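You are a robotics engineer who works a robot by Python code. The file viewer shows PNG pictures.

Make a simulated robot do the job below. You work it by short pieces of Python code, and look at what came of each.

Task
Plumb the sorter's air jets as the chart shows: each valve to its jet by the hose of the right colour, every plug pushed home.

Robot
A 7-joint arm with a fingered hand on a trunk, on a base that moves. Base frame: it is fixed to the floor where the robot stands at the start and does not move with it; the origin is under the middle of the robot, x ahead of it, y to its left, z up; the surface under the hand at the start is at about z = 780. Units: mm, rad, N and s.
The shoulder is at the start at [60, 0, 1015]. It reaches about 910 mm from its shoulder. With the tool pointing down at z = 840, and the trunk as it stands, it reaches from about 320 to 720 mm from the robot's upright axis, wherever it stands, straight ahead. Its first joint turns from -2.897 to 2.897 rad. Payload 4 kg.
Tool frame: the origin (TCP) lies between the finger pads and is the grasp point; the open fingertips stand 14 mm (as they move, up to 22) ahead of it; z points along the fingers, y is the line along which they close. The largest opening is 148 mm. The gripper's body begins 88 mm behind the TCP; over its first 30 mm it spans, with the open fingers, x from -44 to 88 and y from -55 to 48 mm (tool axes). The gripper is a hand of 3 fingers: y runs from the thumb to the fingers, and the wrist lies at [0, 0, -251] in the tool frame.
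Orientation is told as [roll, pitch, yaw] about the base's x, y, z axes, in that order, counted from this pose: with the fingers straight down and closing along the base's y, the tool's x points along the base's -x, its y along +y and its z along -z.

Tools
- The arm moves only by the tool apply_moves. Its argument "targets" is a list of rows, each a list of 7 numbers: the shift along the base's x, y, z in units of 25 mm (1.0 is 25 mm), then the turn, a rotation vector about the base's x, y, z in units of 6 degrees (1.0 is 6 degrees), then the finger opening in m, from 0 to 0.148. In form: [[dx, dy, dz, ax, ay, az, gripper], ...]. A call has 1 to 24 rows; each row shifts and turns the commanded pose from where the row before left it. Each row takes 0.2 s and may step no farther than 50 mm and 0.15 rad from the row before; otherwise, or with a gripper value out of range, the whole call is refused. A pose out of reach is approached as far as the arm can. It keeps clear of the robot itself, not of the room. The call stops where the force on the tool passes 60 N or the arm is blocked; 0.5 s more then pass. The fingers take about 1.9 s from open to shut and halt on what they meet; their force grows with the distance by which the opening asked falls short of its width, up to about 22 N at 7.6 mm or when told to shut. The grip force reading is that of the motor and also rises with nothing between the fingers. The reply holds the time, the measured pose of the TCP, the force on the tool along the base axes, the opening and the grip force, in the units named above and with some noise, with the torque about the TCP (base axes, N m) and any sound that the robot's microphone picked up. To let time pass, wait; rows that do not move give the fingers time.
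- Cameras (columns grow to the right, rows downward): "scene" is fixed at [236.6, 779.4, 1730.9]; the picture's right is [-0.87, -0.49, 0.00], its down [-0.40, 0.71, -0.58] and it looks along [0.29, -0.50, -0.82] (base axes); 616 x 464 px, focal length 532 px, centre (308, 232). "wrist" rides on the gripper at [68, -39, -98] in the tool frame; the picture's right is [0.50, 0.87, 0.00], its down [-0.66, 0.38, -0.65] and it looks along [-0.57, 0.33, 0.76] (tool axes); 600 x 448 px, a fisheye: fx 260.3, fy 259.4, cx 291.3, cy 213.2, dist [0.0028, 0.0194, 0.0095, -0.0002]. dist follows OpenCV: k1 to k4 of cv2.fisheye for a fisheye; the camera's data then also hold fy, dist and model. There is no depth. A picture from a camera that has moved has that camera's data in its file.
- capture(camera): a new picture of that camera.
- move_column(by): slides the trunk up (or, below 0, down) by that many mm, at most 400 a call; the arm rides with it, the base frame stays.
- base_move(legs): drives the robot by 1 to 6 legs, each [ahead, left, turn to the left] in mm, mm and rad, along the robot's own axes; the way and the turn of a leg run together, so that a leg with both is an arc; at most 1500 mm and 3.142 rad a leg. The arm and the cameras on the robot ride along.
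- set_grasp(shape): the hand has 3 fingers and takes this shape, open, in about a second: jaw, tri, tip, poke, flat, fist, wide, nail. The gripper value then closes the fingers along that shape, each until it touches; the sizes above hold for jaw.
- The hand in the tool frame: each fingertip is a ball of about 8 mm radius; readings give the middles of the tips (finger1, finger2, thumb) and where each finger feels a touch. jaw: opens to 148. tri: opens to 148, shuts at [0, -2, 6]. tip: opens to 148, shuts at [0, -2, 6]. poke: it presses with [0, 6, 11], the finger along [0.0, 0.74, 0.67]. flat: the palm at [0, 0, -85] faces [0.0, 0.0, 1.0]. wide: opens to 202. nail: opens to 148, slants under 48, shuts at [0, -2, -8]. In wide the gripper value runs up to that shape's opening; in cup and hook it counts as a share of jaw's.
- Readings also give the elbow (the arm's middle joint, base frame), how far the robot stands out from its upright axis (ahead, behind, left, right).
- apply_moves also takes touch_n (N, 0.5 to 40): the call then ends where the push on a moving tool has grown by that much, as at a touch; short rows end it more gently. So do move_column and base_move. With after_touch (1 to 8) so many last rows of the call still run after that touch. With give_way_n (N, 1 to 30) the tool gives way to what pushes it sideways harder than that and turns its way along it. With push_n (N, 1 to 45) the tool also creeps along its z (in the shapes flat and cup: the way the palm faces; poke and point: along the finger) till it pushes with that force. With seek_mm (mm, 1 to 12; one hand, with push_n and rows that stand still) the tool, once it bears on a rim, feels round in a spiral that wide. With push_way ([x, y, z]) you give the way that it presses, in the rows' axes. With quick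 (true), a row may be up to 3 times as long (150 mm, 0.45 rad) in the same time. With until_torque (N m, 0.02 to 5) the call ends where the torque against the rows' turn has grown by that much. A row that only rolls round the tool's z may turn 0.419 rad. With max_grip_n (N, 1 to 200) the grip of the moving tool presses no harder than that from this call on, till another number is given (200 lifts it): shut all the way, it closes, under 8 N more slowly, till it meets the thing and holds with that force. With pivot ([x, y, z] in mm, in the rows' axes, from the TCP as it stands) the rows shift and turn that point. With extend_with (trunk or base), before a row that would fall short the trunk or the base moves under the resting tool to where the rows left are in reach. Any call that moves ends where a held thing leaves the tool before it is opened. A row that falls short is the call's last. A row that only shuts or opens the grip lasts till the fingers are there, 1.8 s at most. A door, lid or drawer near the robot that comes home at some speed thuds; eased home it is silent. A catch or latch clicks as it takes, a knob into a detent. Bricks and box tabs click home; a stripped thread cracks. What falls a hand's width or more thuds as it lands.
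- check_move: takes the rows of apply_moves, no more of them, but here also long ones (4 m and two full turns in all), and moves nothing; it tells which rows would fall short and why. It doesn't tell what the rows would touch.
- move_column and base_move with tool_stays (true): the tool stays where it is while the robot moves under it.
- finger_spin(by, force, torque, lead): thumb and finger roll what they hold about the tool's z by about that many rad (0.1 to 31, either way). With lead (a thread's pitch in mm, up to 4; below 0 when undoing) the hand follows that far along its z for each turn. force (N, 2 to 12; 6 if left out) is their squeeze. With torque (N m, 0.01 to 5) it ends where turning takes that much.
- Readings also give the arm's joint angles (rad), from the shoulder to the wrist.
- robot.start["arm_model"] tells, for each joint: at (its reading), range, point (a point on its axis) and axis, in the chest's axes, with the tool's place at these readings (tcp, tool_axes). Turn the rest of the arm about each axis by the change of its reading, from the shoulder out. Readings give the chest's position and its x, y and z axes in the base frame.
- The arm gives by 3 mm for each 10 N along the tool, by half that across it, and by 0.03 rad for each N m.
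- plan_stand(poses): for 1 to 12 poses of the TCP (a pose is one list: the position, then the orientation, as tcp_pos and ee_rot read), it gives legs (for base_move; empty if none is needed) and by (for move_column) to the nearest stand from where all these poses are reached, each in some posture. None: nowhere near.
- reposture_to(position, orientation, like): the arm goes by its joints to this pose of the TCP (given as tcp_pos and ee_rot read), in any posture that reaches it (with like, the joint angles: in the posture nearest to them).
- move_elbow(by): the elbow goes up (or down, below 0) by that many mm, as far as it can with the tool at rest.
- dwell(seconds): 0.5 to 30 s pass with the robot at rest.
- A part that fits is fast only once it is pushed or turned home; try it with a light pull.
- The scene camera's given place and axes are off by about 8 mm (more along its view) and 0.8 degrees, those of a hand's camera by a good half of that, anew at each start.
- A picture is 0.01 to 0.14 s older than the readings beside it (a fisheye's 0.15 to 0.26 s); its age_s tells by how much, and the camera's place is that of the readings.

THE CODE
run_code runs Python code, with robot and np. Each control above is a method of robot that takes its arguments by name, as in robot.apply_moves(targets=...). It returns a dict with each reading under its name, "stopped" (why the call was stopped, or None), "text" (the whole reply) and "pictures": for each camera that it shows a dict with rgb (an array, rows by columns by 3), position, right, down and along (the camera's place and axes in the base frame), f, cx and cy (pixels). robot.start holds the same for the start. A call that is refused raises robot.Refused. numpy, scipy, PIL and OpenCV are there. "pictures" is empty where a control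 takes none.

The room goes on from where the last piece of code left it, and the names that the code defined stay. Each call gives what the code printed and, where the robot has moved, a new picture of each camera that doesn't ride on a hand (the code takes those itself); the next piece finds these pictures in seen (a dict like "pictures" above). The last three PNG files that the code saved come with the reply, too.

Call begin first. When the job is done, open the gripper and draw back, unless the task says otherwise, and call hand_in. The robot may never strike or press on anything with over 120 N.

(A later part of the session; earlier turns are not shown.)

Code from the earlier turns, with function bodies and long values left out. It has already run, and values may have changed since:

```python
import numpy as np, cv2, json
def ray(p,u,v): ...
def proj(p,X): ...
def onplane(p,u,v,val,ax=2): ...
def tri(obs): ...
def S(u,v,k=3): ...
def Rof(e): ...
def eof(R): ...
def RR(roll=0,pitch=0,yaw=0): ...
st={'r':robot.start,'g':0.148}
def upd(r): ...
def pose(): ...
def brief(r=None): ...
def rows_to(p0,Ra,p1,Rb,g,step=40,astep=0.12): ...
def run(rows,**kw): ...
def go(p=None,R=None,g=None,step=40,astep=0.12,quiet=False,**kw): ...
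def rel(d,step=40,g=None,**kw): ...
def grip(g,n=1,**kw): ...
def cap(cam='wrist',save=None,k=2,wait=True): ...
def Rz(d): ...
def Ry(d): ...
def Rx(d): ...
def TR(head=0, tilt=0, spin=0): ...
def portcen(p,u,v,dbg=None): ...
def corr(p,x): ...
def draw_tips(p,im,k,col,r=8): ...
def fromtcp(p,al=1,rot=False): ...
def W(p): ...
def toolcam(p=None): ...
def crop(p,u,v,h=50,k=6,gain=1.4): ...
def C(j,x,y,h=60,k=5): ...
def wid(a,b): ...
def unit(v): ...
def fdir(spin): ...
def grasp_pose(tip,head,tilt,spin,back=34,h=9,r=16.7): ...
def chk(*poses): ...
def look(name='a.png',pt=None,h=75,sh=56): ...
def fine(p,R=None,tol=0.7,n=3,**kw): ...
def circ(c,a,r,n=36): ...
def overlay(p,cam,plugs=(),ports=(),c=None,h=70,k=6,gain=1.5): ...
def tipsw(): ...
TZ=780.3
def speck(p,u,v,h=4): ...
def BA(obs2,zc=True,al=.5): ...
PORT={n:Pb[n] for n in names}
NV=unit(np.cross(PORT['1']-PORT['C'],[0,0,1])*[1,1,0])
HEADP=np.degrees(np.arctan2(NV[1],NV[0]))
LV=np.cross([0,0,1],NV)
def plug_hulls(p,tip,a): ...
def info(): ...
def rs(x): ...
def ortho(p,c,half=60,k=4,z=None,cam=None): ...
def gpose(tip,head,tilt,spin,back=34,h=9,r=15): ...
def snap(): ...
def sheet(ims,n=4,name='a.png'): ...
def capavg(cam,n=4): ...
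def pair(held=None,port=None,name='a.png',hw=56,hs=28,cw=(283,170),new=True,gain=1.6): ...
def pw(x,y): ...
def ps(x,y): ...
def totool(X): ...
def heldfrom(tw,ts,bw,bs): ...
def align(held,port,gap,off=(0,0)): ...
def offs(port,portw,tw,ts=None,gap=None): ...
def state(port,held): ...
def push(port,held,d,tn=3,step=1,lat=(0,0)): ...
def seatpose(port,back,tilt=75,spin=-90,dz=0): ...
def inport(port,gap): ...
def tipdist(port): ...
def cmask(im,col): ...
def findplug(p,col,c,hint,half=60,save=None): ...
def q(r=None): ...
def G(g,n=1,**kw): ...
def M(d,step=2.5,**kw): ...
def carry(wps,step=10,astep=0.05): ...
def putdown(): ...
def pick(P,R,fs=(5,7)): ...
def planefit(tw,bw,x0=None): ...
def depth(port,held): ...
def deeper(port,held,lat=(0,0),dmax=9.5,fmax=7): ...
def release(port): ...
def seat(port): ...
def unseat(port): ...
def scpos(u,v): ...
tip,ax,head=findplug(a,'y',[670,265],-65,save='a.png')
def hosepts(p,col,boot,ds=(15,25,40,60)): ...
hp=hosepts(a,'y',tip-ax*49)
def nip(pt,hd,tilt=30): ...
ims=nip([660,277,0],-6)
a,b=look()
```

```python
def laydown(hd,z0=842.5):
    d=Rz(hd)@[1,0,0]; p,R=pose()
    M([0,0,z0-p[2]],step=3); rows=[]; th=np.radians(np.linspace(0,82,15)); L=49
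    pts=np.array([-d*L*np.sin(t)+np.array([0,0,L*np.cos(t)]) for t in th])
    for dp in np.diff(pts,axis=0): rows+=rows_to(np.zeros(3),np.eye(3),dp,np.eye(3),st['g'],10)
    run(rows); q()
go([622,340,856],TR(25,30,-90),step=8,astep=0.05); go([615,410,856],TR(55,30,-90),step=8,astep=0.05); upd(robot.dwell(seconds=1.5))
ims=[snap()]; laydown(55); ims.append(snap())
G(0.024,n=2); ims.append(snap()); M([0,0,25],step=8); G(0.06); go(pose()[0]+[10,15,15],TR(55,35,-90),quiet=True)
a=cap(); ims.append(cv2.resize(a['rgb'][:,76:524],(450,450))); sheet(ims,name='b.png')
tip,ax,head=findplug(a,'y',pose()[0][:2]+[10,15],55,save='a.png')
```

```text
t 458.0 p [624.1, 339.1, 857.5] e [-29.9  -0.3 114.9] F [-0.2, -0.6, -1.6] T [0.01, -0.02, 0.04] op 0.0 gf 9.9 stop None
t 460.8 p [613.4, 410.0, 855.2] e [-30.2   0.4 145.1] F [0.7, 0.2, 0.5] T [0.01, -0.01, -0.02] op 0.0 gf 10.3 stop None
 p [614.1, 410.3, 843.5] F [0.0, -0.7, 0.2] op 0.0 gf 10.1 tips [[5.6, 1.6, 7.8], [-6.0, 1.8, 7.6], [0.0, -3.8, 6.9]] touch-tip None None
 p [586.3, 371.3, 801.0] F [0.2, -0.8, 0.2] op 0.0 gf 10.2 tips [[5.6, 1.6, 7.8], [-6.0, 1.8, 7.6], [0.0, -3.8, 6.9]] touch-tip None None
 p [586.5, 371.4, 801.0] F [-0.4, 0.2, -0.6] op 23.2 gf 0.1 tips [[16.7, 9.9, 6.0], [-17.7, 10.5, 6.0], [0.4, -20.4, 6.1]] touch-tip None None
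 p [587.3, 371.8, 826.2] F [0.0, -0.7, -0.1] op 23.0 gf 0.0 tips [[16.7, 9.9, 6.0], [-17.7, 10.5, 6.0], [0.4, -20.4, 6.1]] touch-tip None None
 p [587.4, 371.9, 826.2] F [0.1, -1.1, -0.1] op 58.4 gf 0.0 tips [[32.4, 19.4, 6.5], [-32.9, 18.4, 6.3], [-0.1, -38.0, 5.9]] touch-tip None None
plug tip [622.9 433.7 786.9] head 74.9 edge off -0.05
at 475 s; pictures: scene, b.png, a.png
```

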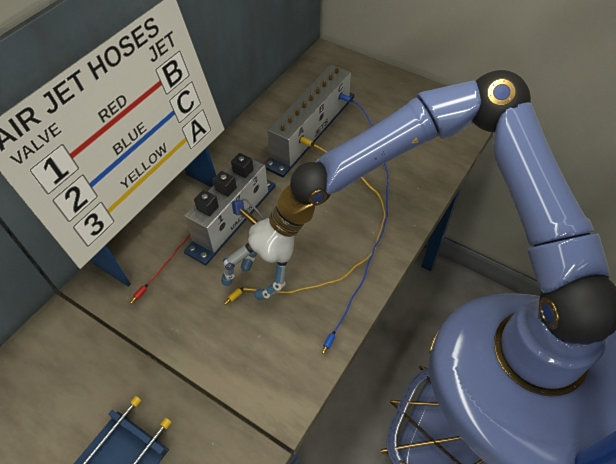

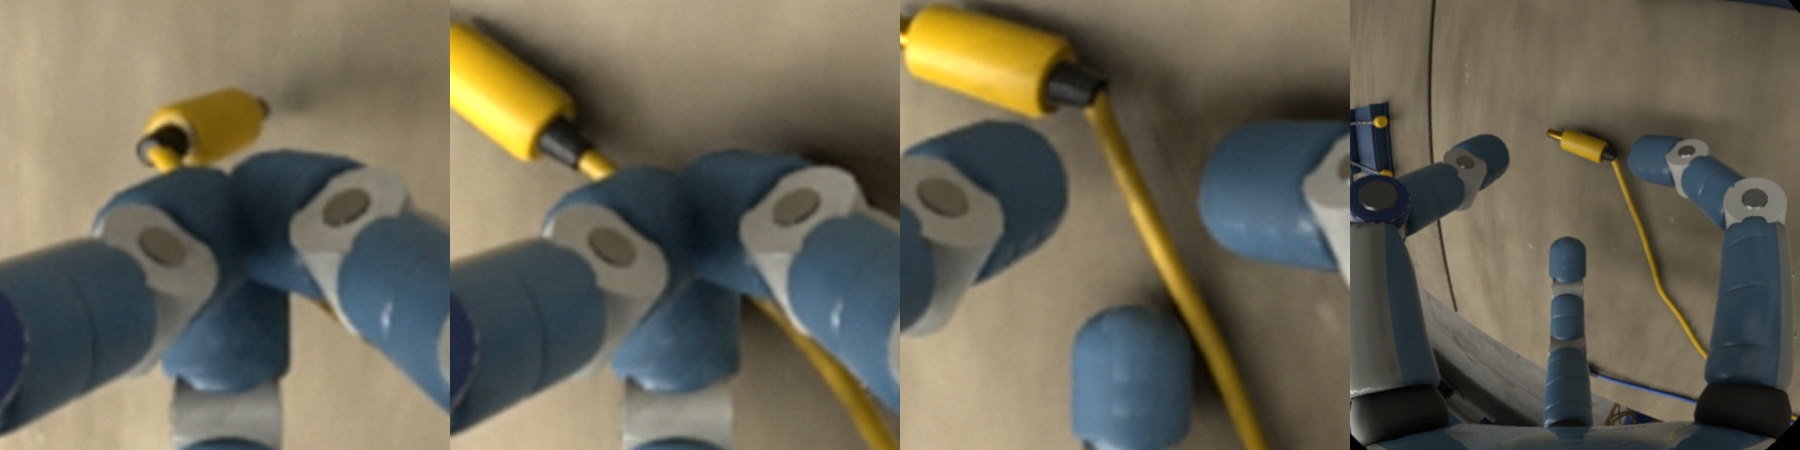

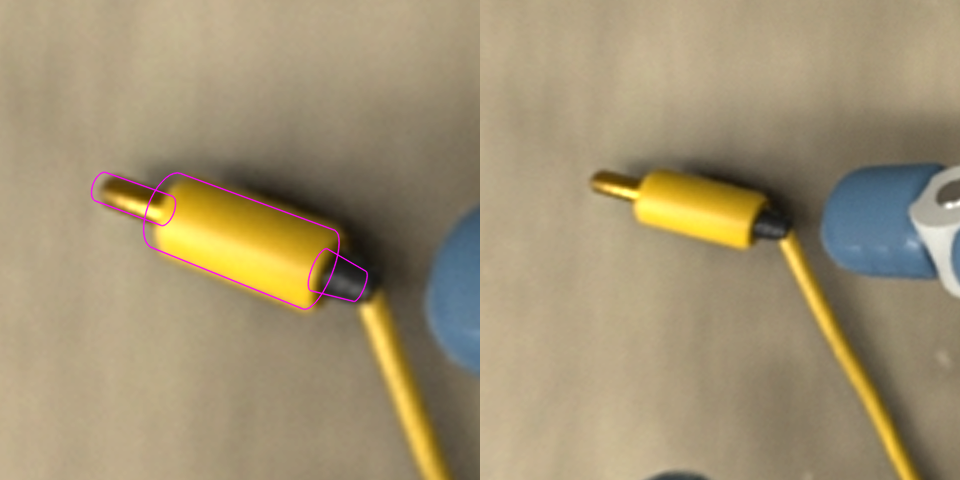

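```python
def low():
    # how far below the fingertip centres the side contacts lie (mm, mean of readings)
    v=[];th=0
    for _ in range(4):
        r=upd(robot.dwell(seconds=0.5)); t=r.get('touch'); T=np.array(r['fingertips']); p,R=pose()
        if not t or t[0] is None or t[1] is None: return None
        v.append([-(R@(np.array(t[i])-T[i]))[2] for i in(0,1)]); th+=t[2] is not None
    print('  contact below tip centres',np.mean(v,0),'thumb',th); return np.mean(v)
P,R=gpose(tip,head,50,-90,back=34)
G(0.034); go(P+[0,0,22],R,step=10); print(P)
pick(P,R,fs=(4,)); low()
```

```text
p [597.4, 385.9, 840.4] F [0.1, -0.9, -0.4] op 34.6 gf 0.1 tips [[20.9, 12.0, 5.9], [-21.1, 11.4, 5.9], [-0.2, -25.3, 5.6]] touch-tip None None
t 477.9 p [613.2, 398.4, 820.7] e [-50.1   0.1 164.8] F [-0.5, -0.3, -0.4] T [0.03, 0.01, 0.0] op 34.3 gf 0.1 stop None
[614.1 401.1 798.9]
 p [613.2, 399.4, 820.7] F [0.1, 0.9, -0.5] op 23.7 gf 0.0 tips [[18.3, 10.0, 6.6], [-17.9, 9.3, 5.7], [-0.2, -21.1, 5.8]] touch-tip None None
STOPPED stopped in row 7: the force on the tool changed by as much as was asked; the commanded pose now lies on the row's line, as far along as the tool got
 p [613.5, 401.9, 799.1] F [-0.5, -0.2, 1.8] op 24.4 gf 0.0 tips [[18.3, 10.0, 6.6], [-17.1, 10.2, 6.2], [-0.2, -21.1, 5.8]] touch-tip [[2.4, 7.1, 4.0], [-3.1, 6.3, 4.5], None] stopped in row 7: the force on the tool chang
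 p [613.7, 401.9, 799.0] F [0.8, 0.6, 1.5] op 19.2 gf 0.0 tips [[16.1, 9.4, 5.7], [-15.0, 9.3, 5.7], [0.0, -18.4, 6.1]] touch-tip [[3.1, 7.1, 5.9], [-4.0, 6.5, 5.3], None] None
 p [613.5, 402.0, 797.7] F [-1.1, -0.2, 6.8] op 19.6 gf 0.0 tips [[15.9, 8.5, 5.3], [-14.4, 6.4, 4.6], [0.0, -18.4, 6.1]] touch-tip [[2.5, 5.6, 5.5], [-3.5, 7.1, 6.5], None] None
 p [614.3, 401.2, 797.2] F [-0.8, -0.6, 2.6] op 7.9 gf 2.7 tips [[13.1, 5.0, 6.1], [-12.9, 3.7, 5.8], [-0.1, -9.7, 6.0]] touch-tip [[-5.1, 0.8, 0.3], [5.0, 2.4, 1.1], [0.8, 5.1, 3.8]] None
 p [614.1, 401.1, 797.4] F [1.0, -0.9, 3.1] op 6.8 gf 3.1 tips [[13.1, 5.0, 6.1], [-12.9, 3.7, 5.8], [-0.1, -9.7, 6.0]] touch-tip [[-5.1, 0.7, 1.0], [4.4, 1.1, 1.1], [-0.4, 4.9, 4.4]] None
 p [613.8, 402.4, 801.6] F [0.1, -0.7, -0.4] op 6.6 gf 3.3 tips [[12.8, 6.7, 6.1], [-11.9, 5.6, 6.6], [-0.6, -7.6, 5.1]] touch-tip [[-5.6, -0.8, 0.6], [5.7, -0.1, 0.1], [0.5, 5.4, 4.3]] None
 p [613.7, 402.2, 807.4] F [0.7, -0.7, -0.2] op 7.0 gf 2.6 tips [[12.8, 6.7, 6.1], [-11.7, 5.2, 7.0], [-0.6, -7.6, 5.1]] touch-tip [[-5.5, -0.9, 1.0], [3.9, 1.7, 0.5], [0.9, 6.1, 3.7]] None
 p [615.5, 401.1, 815.6] F [0.0, 0.3, 0.7] op 6.0 gf 3.1 tips [[12.8, 6.7, 6.1], [-13.5, 5.8, 7.3], [-0.6, -7.6, 5.1]] touch-tip [[-5.8, 0.0, 1.3], [7.0, 0.2, -0.5], [0.5, 5.6, 3.3]] None
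 p [615.5, 401.2, 815.5] F [-0.3, 0.3, 0.3] op 6.6 gf 3.7 tips [[12.8, 6.7, 6.1], [-13.6, 4.7, 7.1], [-0.6, -7.6, 5.1]] touch-tip [[-5.8, 0.6, 0.6], [6.5, 1.0, -0.4], [0.4, 6.3, 4.6]] None
  contact below tip centres [1.1 0.9] thumb 4
at 495 s; pictures: scene, a.png
```

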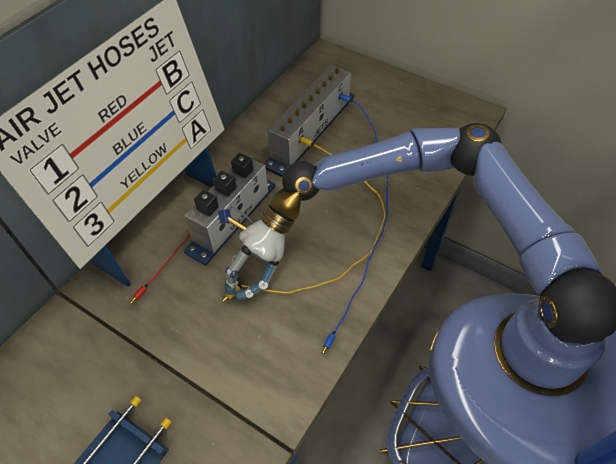

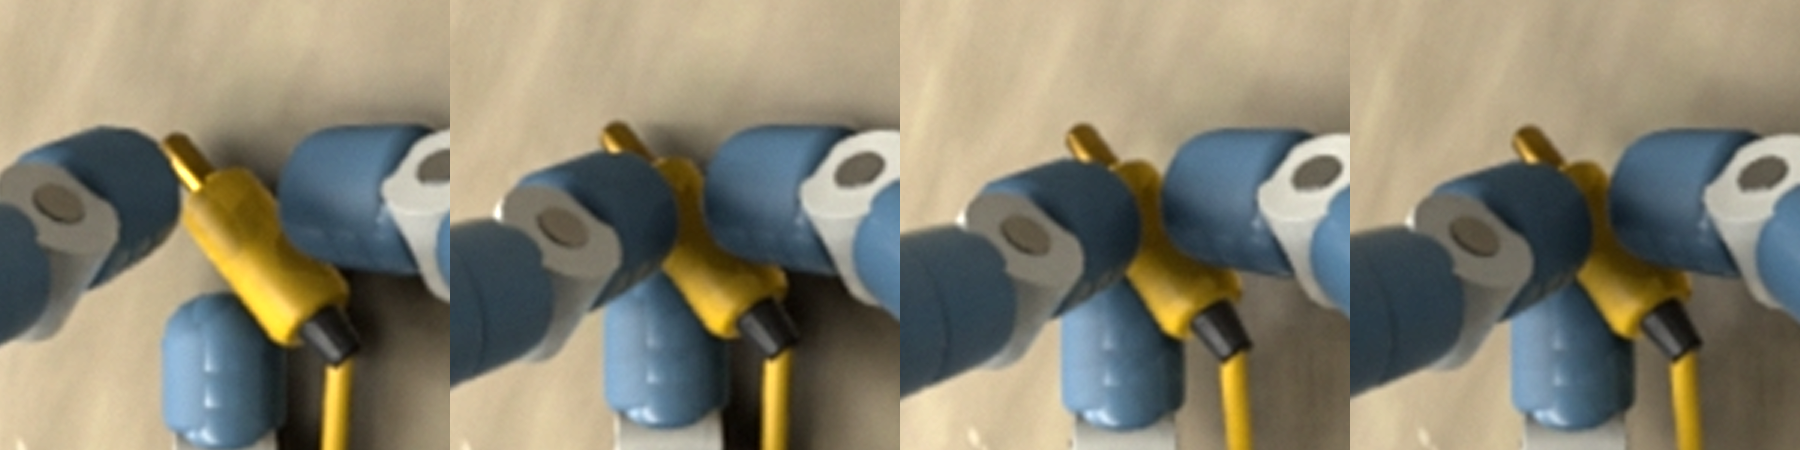

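```python
wps=[([610,325,822],TR(42,50,-90)),([618,245,826],TR(15,51,-90)),(PORT['3']-NV*62+[0,0,-14],TR(HEADP,52,-90))]
chk(*wps,(PORT['3']-NV*20+[0,0,10],TR(HEADP,52,-90)))
ok=carry(wps,step=14,astep=0.07); lw=low()
if ok and lw is not None and lw<2.2:
    ok=carry([(PORT['3']-NV*50+[0,0,9],TR(HEADP,53,-90))],step=8); print(st['r']['joint angles'])
pair(None,'3',cw=(285,170),hw=64)
```

```text
5 rows: every row is in reach
fingertips at the last pose, as now bent (base frame): [[679.0, 173.0, 845.0], [680.0, 199.0, 844.0], [686.0, 186.0, 856.0]]
 p [609.5, 325.7, 822.0] F [-0.9, 0.7, -0.9] op 6.1 gf 4.8 tips [[12.2, 6.0, 5.8], [-13.2, 5.4, 6.7], [0.4, -6.7, 4.5]] touch-tip [[-5.6, 1.1, 1.0], [6.2, 0.7, 1.0], [0.4, 5.8, 4.5]] None
 p [617.2, 245.8, 826.5] F [0.1, -0.1, 0.3] op 6.6 gf 3.5 tips [[13.5, 5.4, 5.7], [-12.3, 5.4, 6.4], [-0.1, -6.4, 3.8]] touch-tip [[-6.3, 1.7, 2.8], [5.6, 0.7, 1.4], [0.2, 5.8, 4.2]] None
 p [636.4, 187.7, 826.8] F [0.1, -0.4, 0.0] op 6.9 gf 4.2 tips [[12.1, 4.7, 5.3], [-11.5, 4.9, 7.1], [-0.1, -6.4, 3.8]] touch-tip [[-5.1, 1.5, 2.0], [4.2, 1.0, 1.3], [0.1, 5.0, 4.5]] None
  contact below tip centres [1.9 2.2] thumb 4
 p [649.7, 185.6, 852.2] F [-0.5, 0.8, -0.1] op 7.2 gf 3.7 tips [[11.9, 5.0, 5.5], [-11.3, 4.0, 6.3], [-0.1, -6.4, 3.8]] touch-tip [[-5.0, 2.3, 1.8], [4.2, 2.1, 1.6], [-0.3, 4.9, 4.3]] None
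[-0.094, 0.616, -0.297, 2.086, 2.784, 0.503, 0.4]
at 505 s; pictures: scene, a.png
```

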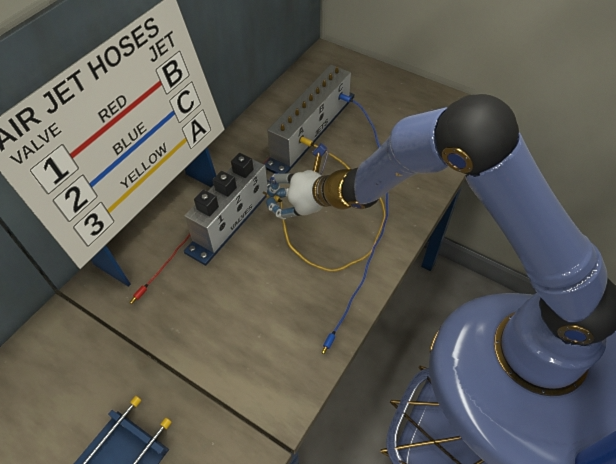

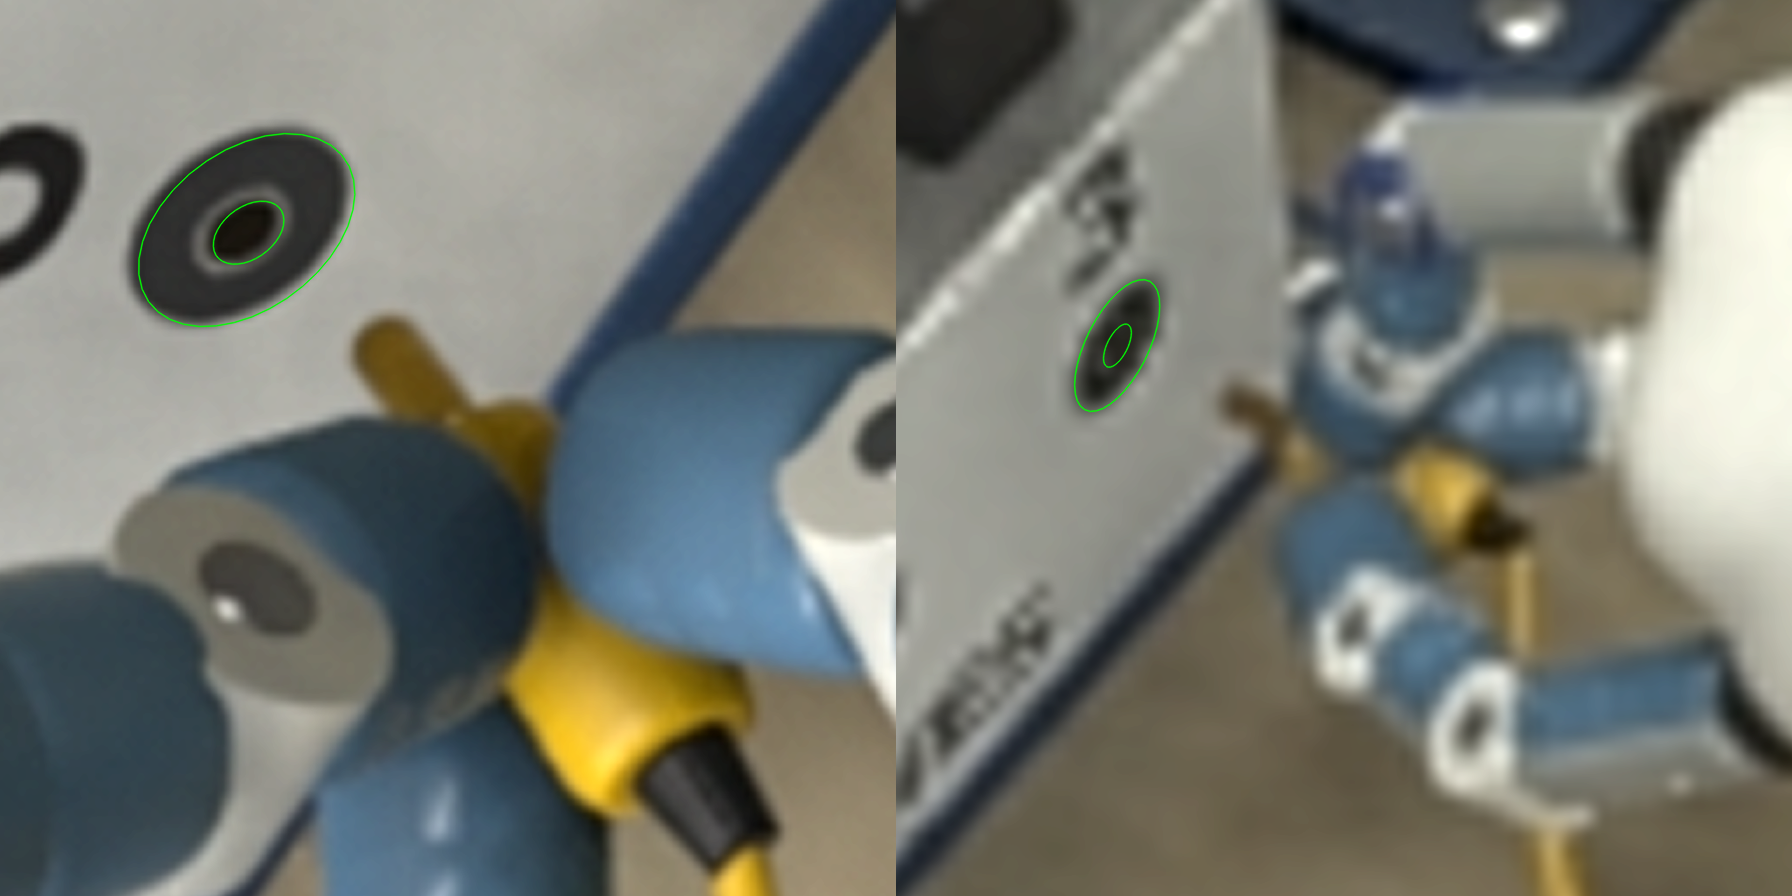

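```python
held=heldfrom((377,335),(1226,394),(745,845),(1514,538))
o=offs('3',(243,234),(380,339),(1229,396))
P,R=align(held,'3',6); go(P,R,step=4,astep=0.03); state('3',held)
p,R=pose(); e=p+R@held[0]-PORT['3']
r=push('3',held,-(e@NV)+5,tn=2.5,step=1.5,lat=(-(e@LV)*.7,-e[2]*.7)); q()
pair(held,'3',cw=(285,170),hw=64,gain=2.0)
```

```text
tip [683.1 182.8 840.6] [array([0.3, 0.3]), array([-0.1, -0.1])] boot [634.5 186.5 842. ] [array([-0.9, -0.7]), array([0.2, 0.1])] len 48.78381290996433
tool tip [  0.7 -11.3  33.6] boot [ 0.1 17.2 -6. ] axis [0.012, -0.583, 0.812] head -4.4 elev -1.6
res [array([0.2, 0.2]), array([-0. , -0.1])]
cam shift [-0.1 -0.3 -0.3] tip rel port (in,left,up) [-16.59, -2.51, -2.41]
t 505.9 p [660.1, 189.0, 852.0] e [-54.3  -0.1  87.8] F [-0.1, 0.2, -1.0] T [0.0, -0.02, 0.03] op 7.2 gf 4.2 stop None
tip(in,left,up) [-5.7  2.5 -1. ] F [-0.1  0.2 -1. ] op 7.2 touch [[6.7, 6.7, 6.9], [-6.5, 6.2, 6.3], [0.0, -1.5, 7.7]] | None []
STOPPED stopped in row 8: the force on the tool changed by as much as was asked; the commanded pose now lies on the row's line, as far along as the tool got
tip(in,left,up) [ 3.5 -1.2  0.4] F [-1.9  0.8 -0.3] op 5.7 touch [[5.6, 6.5, 7.0], [-7.8, 7.4, 7.1], [0.2, -0.6, 8.3]] | stopped in row 8: the force on the tool changed by as much as was asked; the commanded pose now lies on the row's line, as far along as the tool got []
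 p [669.1, 184.8, 853.4] F [-1.9, 0.9, -0.3] op 5.7 gf 4.7 tips [[11.9, 5.0, 5.5], [-12.8, 5.6, 7.1], [-0.5, -5.6, 3.9]] touch-tip [[-6.3, 1.5, 1.5], [5.0, 1.8, 0.0], [0.7, 5.0, 4.4]] stopped in row 8: the force on the tool chang
at 509 s; pictures: scene, a.png
```

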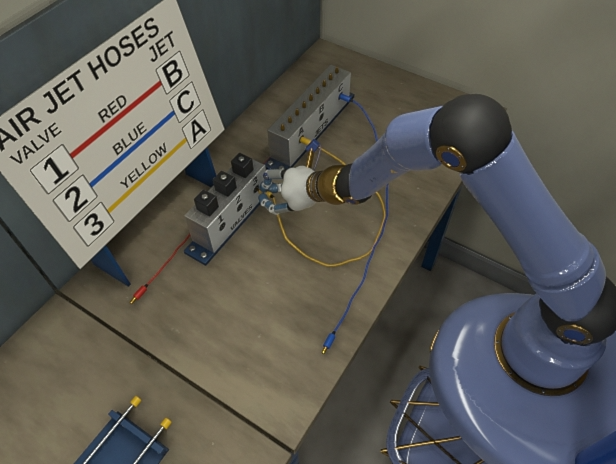

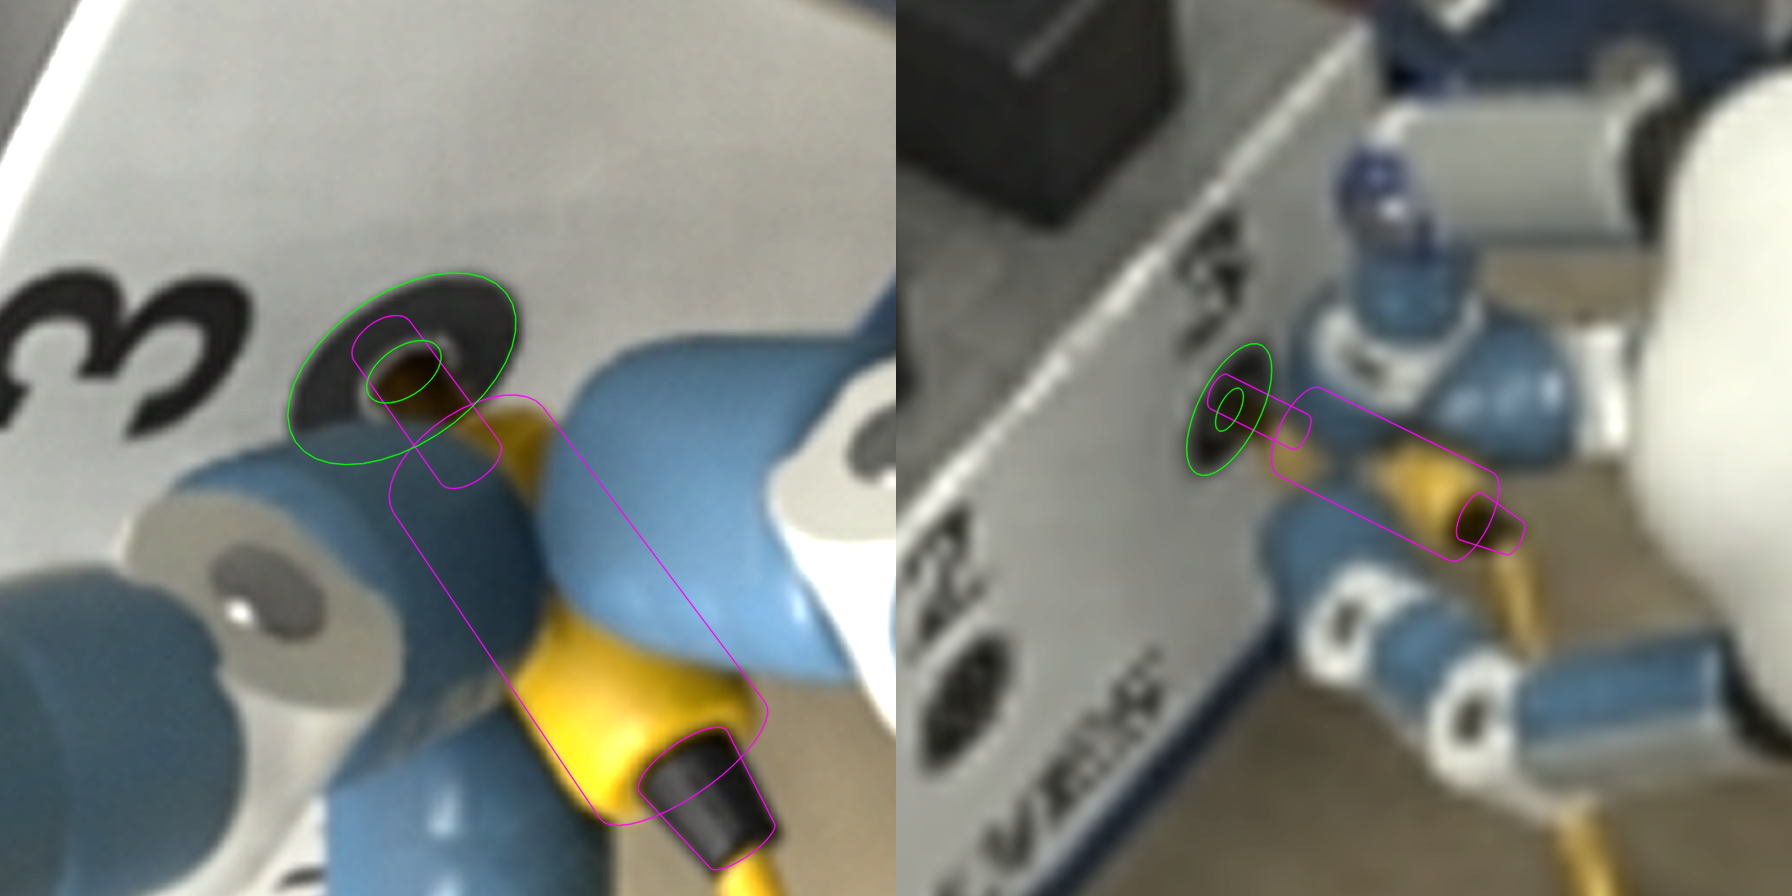

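```python
G(0.0,n=2,max_grip_n=11)
deeper('3',held,(0.3,-0.3))
pair(inport('3',5),'3',cw=(285,170),hw=64,gain=2.0); state('3',held); q()
```

```text
p [668.3, 185.0, 854.1] F [-0.3, 1.1, -0.7] op 5.6 gf 11.1 tips [[10.7, 2.3, 4.8], [-10.0, 1.5, 4.9], [0.2, -3.1, 2.7]] touch-tip [[-3.8, 2.0, 5.9], [3.6, 2.9, 5.9], [-0.3, 4.7, 2.3]] None
tip(in,left,up) [4.9 0.7 0.3] F [-3.2  0.9 -0.6] op 5.6 touch [[7.4, 4.9, 12.1], [-6.0, 3.2, 12.2], None] | None []
tip(in,left,up) [ 6.4  0.4 -0.1] F [-2.7 -0.3  1. ] op 5.8 touch [[6.3, 5.0, 11.7], [-5.3, 2.8, 11.6], None] | None []
STOPPED stopped in row 1: the held thing left the tool; the commanded pose is now the measured one
tip(in,left,up) [6.5 0.4 0.1] F [-1.5  0.7  0.7] op 5.8 touch [[6.7, 4.7, 11.6], [-5.9, 2.6, 10.4], None] | stopped in row 1: the held thing left the tool; the commanded pose is now the measured one []
tip(in,left,up) [6.4 0.4 0.1] F [-0.1  0.4  0.2] op 5.8 touch [[6.7, 5.0, 12.1], [-5.6, 2.7, 11.2], None] | None []
 p [672.0, 186.2, 853.1] F [-0.1, 0.4, 0.2] op 5.8 gf 11.7 tips [[8.6, 2.5, 4.7], [-9.9, 1.5, 4.6], [0.6, -1.5, 1.2]] touch-tip [[-1.9, 2.5, 7.4], [4.3, 1.2, 6.6], None] None
at 512 s; pictures: scene, a.png
```

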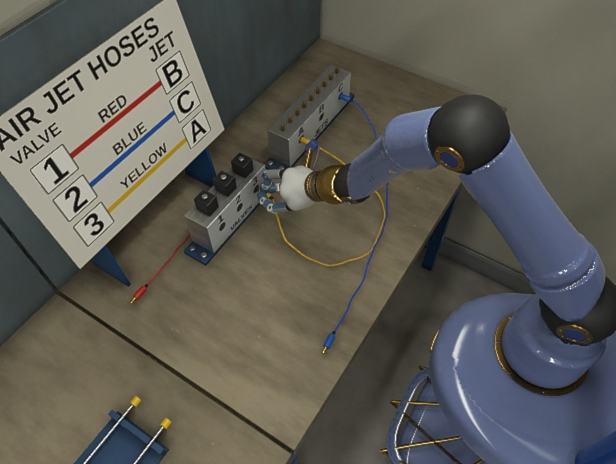

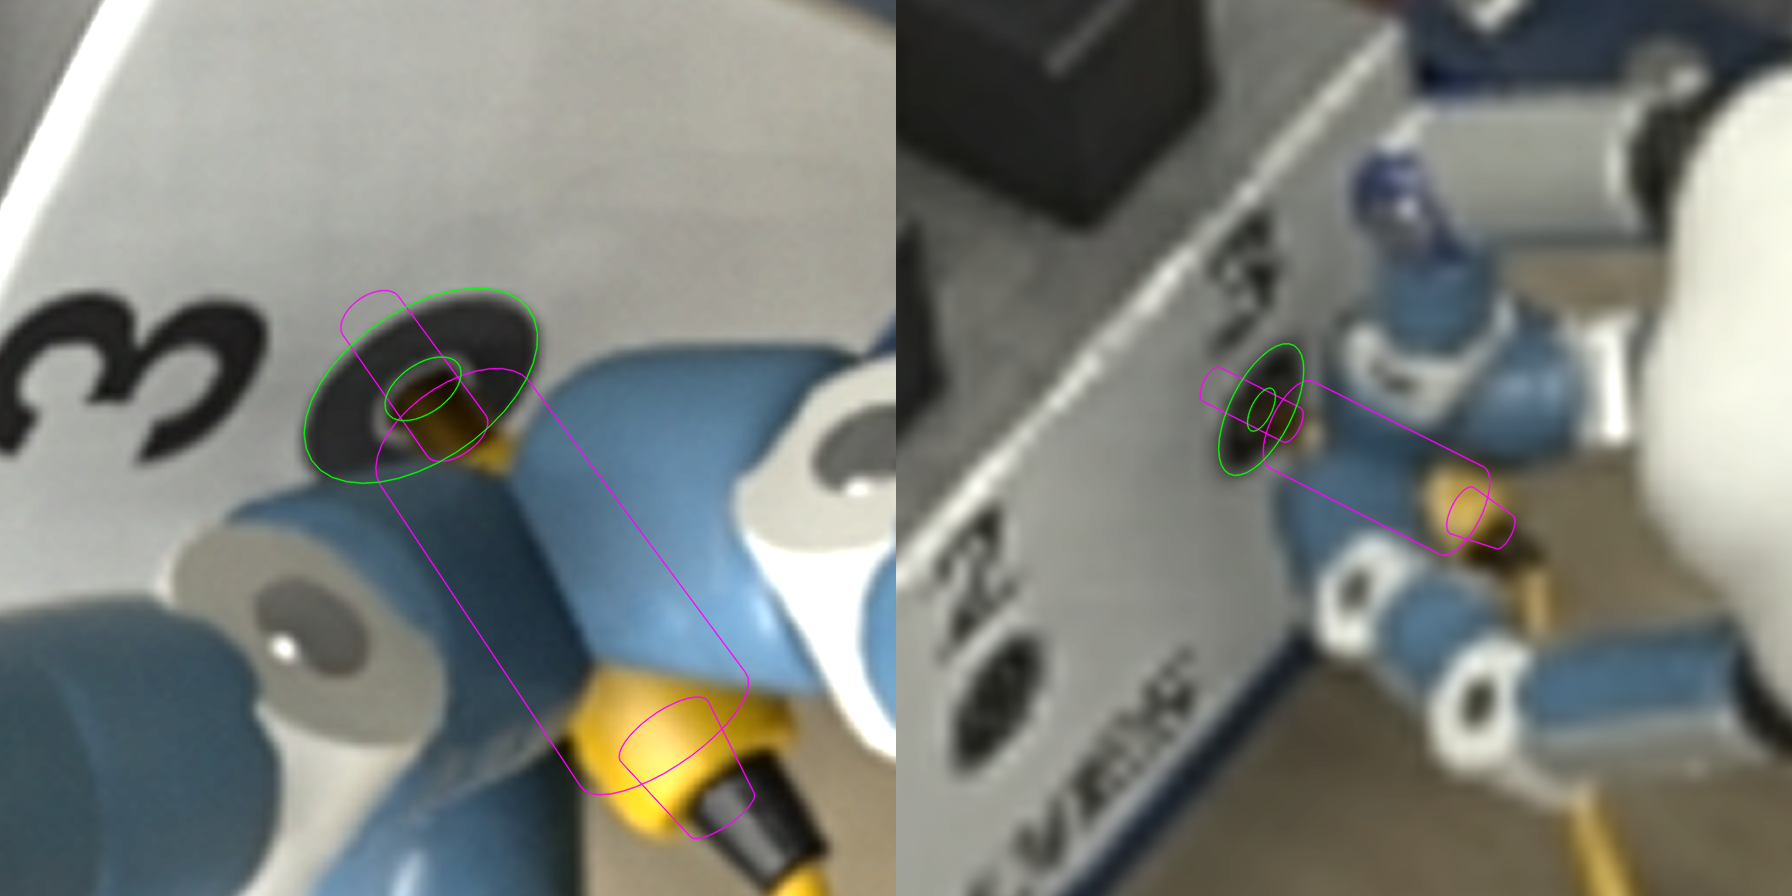

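```python
G(0.018,n=1)
pair(inport('3',10),'3',cw=(285,170),hw=64,gain=2.0); q()
```

```text
p [672.3, 186.2, 852.8] F [-0.3, 0.0, -0.9] op 17.5 gf 0.0 tips [[14.9, 9.9, 6.7], [-14.8, 8.9, 5.9], [1.0, -17.3, 5.8]] touch-tip None None
 p [672.3, 186.2, 852.9] F [-0.3, -0.2, 0.2] op 17.6 gf 0.1 tips [[14.5, 7.8, 6.4], [-14.8, 8.9, 5.9], [1.0, -17.3, 5.8]] touch-tip None None
at 514 s; pictures: scene, a.png
```

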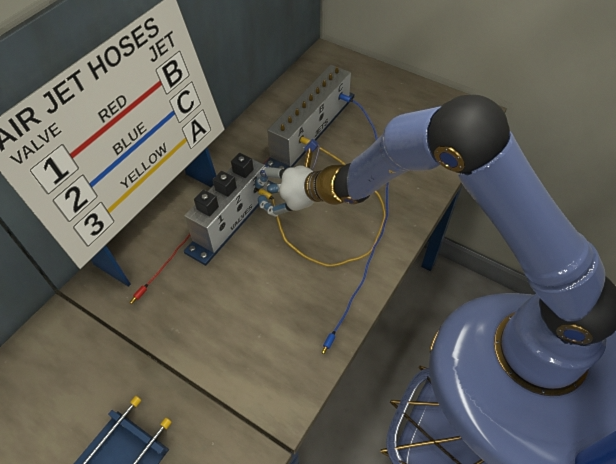

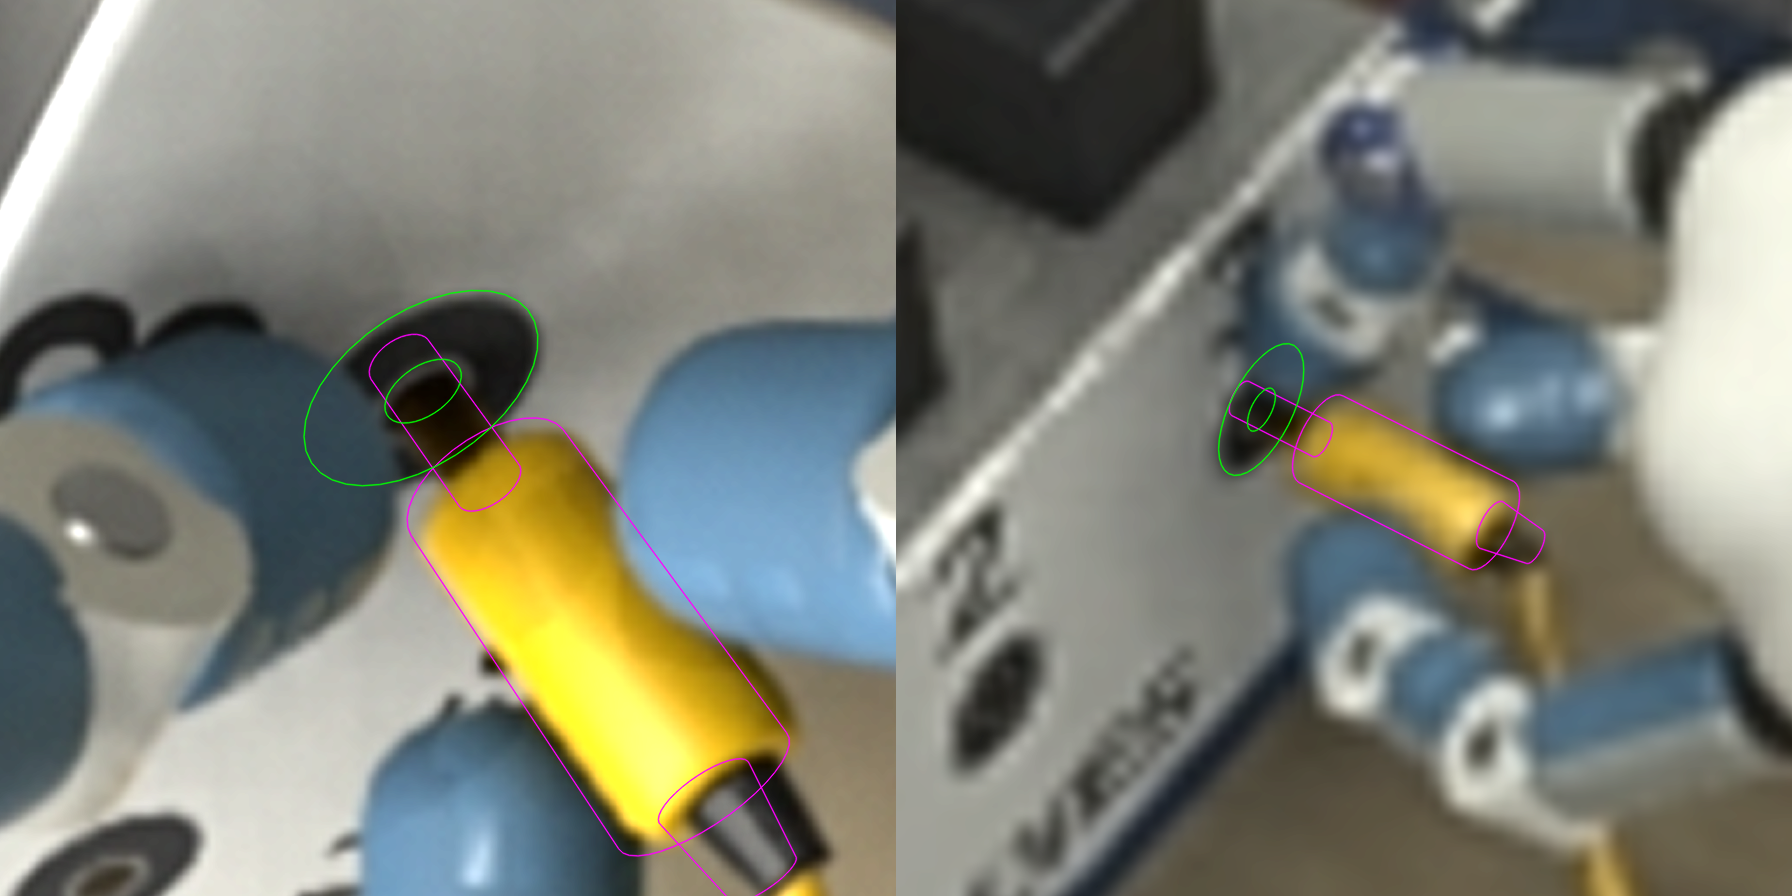

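```python
G(0.021); M(-NV*6+[0,0,-6],step=2)
G(0.0,max_grip_n=4); G(0.0,n=3); G(0.0,n=3,max_grip_n=10)
held=inport('3',10); state('3',held)
deeper('3',held,(0,0.5),dmax=9.5)
pair(inport('3',5),'3',cw=(285,170),hw=64,gain=2.0); q()
```

```text
p [672.3, 186.1, 852.9] F [0.5, 0.1, -0.2] op 20.1 gf 0.1 tips [[15.7, 9.3, 6.6], [-16.2, 8.7, 6.2], [0.1, -19.0, 6.2]] touch-tip None None
 p [668.5, 185.0, 848.4] F [0.4, 1.1, -0.4] op 20.4 gf 0.1 tips [[15.7, 9.3, 6.6], [-16.2, 8.7, 6.2], [0.1, -19.0, 6.2]] touch-tip None None
 p [665.7, 186.3, 847.5] F [0.0, 0.8, 0.4] op 9.9 gf 4.6 tips [[12.4, 6.1, 6.7], [-11.9, 5.5, 6.1], [0.4, -9.9, 5.5]] touch-tip [[-5.7, 0.4, -1.9], [5.4, 0.6, 0.6], [0.0, 3.9, 3.7]] None
 p [665.8, 186.2, 847.6] F [-0.5, 0.6, -0.1] op 10.3 gf 4.0 tips [[12.4, 6.1, 6.7], [-11.9, 5.5, 6.1], [0.4, -9.9, 5.5]] touch-tip [[-5.6, -0.8, -1.1], [6.2, 0.5, 0.4], [-0.8, 4.6, 3.5]] None
 p [666.0, 186.1, 847.8] F [0.6, -0.3, 0.6] op 9.2 gf 10.3 tips [[12.4, 6.1, 6.7], [-11.9, 5.5, 6.1], [0.0, -7.6, 4.9]] touch-tip [[-5.8, -0.1, -0.7], [5.2, 0.6, -0.7], [-0.2, 3.2, 3.1]] None
tip(in,left,up) [ 4. -0.  0.] F [ 0.6 -0.3  0.6] op 9.2 touch [[6.6, 6.0, 6.0], [-6.7, 6.1, 5.4], [-0.2, -4.4, 8.0]] | None []
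tip(in,left,up) [ 5.3 -0.4  0.8] F [-3.1 -0.9  0. ] op 9.1 touch [[6.6, 7.0, 6.6], [-7.0, 6.2, 5.5], [0.5, -2.3, 8.5]] | None []
tip(in,left,up) [ 5.7 -0.5  0.9] F [-4.9 -0.2  0.3] op 8.5 touch [[7.1, 6.6, 6.3], [-7.5, 6.9, 7.4], [-0.4, -3.0, 8.2]] | None []
tip(in,left,up) [ 8.   1.5 -0.3] F [-8.2  0.5  1.5] op 9.3 touch [[7.0, 8.0, 6.1], [-7.2, 8.1, 6.3], [-0.4, -3.2, 8.4]] | None []
 p [670.1, 187.3, 847.6] F [-8.3, 0.9, 2.1] op 9.3 gf 10.0 tips [[12.3, 7.7, 5.3], [-12.2, 8.0, 6.1], [0.3, -7.1, 4.2]] touch-tip [[-4.8, 0.2, 0.7], [5.1, 0.3, 0.3], [-0.7, 4.0, 3.1]] None
at 522 s; pictures: scene, a.png
```

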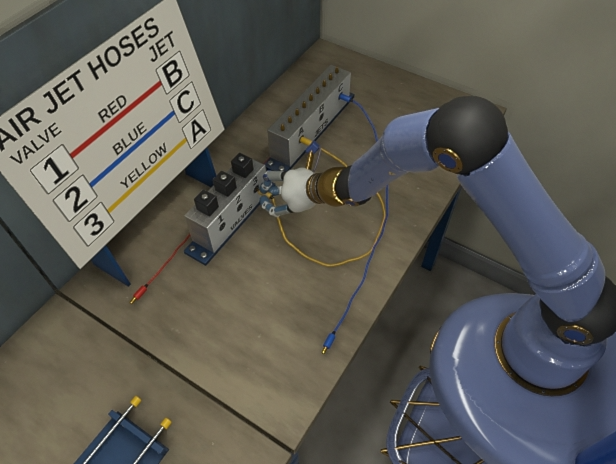

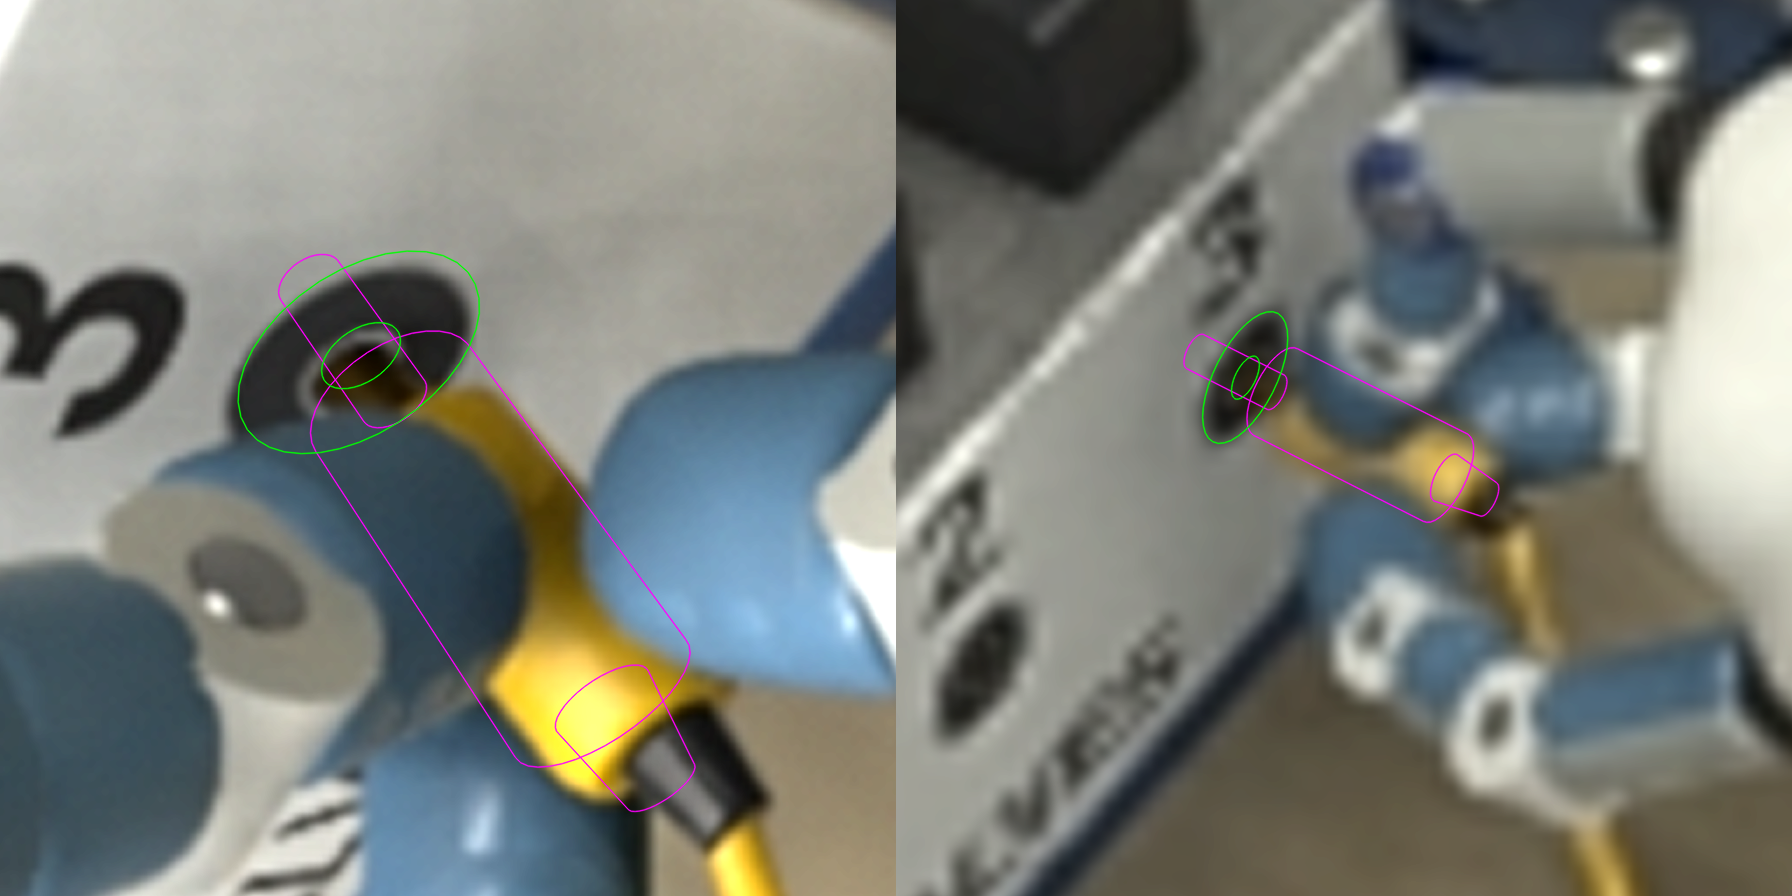

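```python
r=push('3',held,-1,tn=10,lat=(-0.7,2.5)); G(0.0,n=2,max_grip_n=15)
deeper('3',held,(0,0),dmax=12,fmax=10)
pair(inport('3',5),'3',cw=(285,170),hw=64,gain=2.0); q()
```

```text
tip(in,left,up) [ 7.5 -1.9  3.2] F [-2.7  0.2 -0.3] op 8.9 touch [[6.6, 6.4, 5.1], [-6.7, 7.3, 6.0], [0.1, -3.2, 7.6]] | None []
 p [669.8, 183.9, 851.0] F [-2.5, 1.1, -0.9] op 9.1 gf 15.0 tips [[12.2, 6.8, 4.5], [-12.0, 6.2, 5.7], [-0.1, -7.0, 4.0]] touch-tip [[-5.2, 0.7, 0.3], [5.2, 0.9, 0.4], [-0.3, 5.2, 3.6]] None
tip(in,left,up) [10.2 -0.8  3. ] F [-5.9  0.4 -0.9] op 9.0 touch [[6.7, 7.0, 4.7], [-7.2, 7.3, 5.1], [0.8, -1.9, 7.1]] | None []
tip(in,left,up) [10.6 -0.7  2.1] F [-8.2  1.4  0.2] op 9.1 touch [[7.2, 7.2, 4.7], [-6.6, 7.9, 5.9], [-0.6, -2.2, 7.9]] | None []
tip(in,left,up) [10.4  0.4  2.5] F [-10.2   0.9   1. ] op 8.5 touch [[6.8, 7.0, 5.2], [-7.6, 8.5, 6.0], [-0.3, -2.2, 9.1]] | None []
 p [672.5, 186.1, 850.5] F [-10.5, 1.6, 2.2] op 8.7 gf 15.1 tips [[12.5, 8.2, 5.2], [-12.0, 7.2, 5.5], [-0.8, -7.2, 4.3]] touch-tip [[-6.5, -0.4, -0.1], [5.9, 1.2, 0.7], [0.8, 4.9, 4.0]] None
at 526 s; pictures: scene, a.png
```

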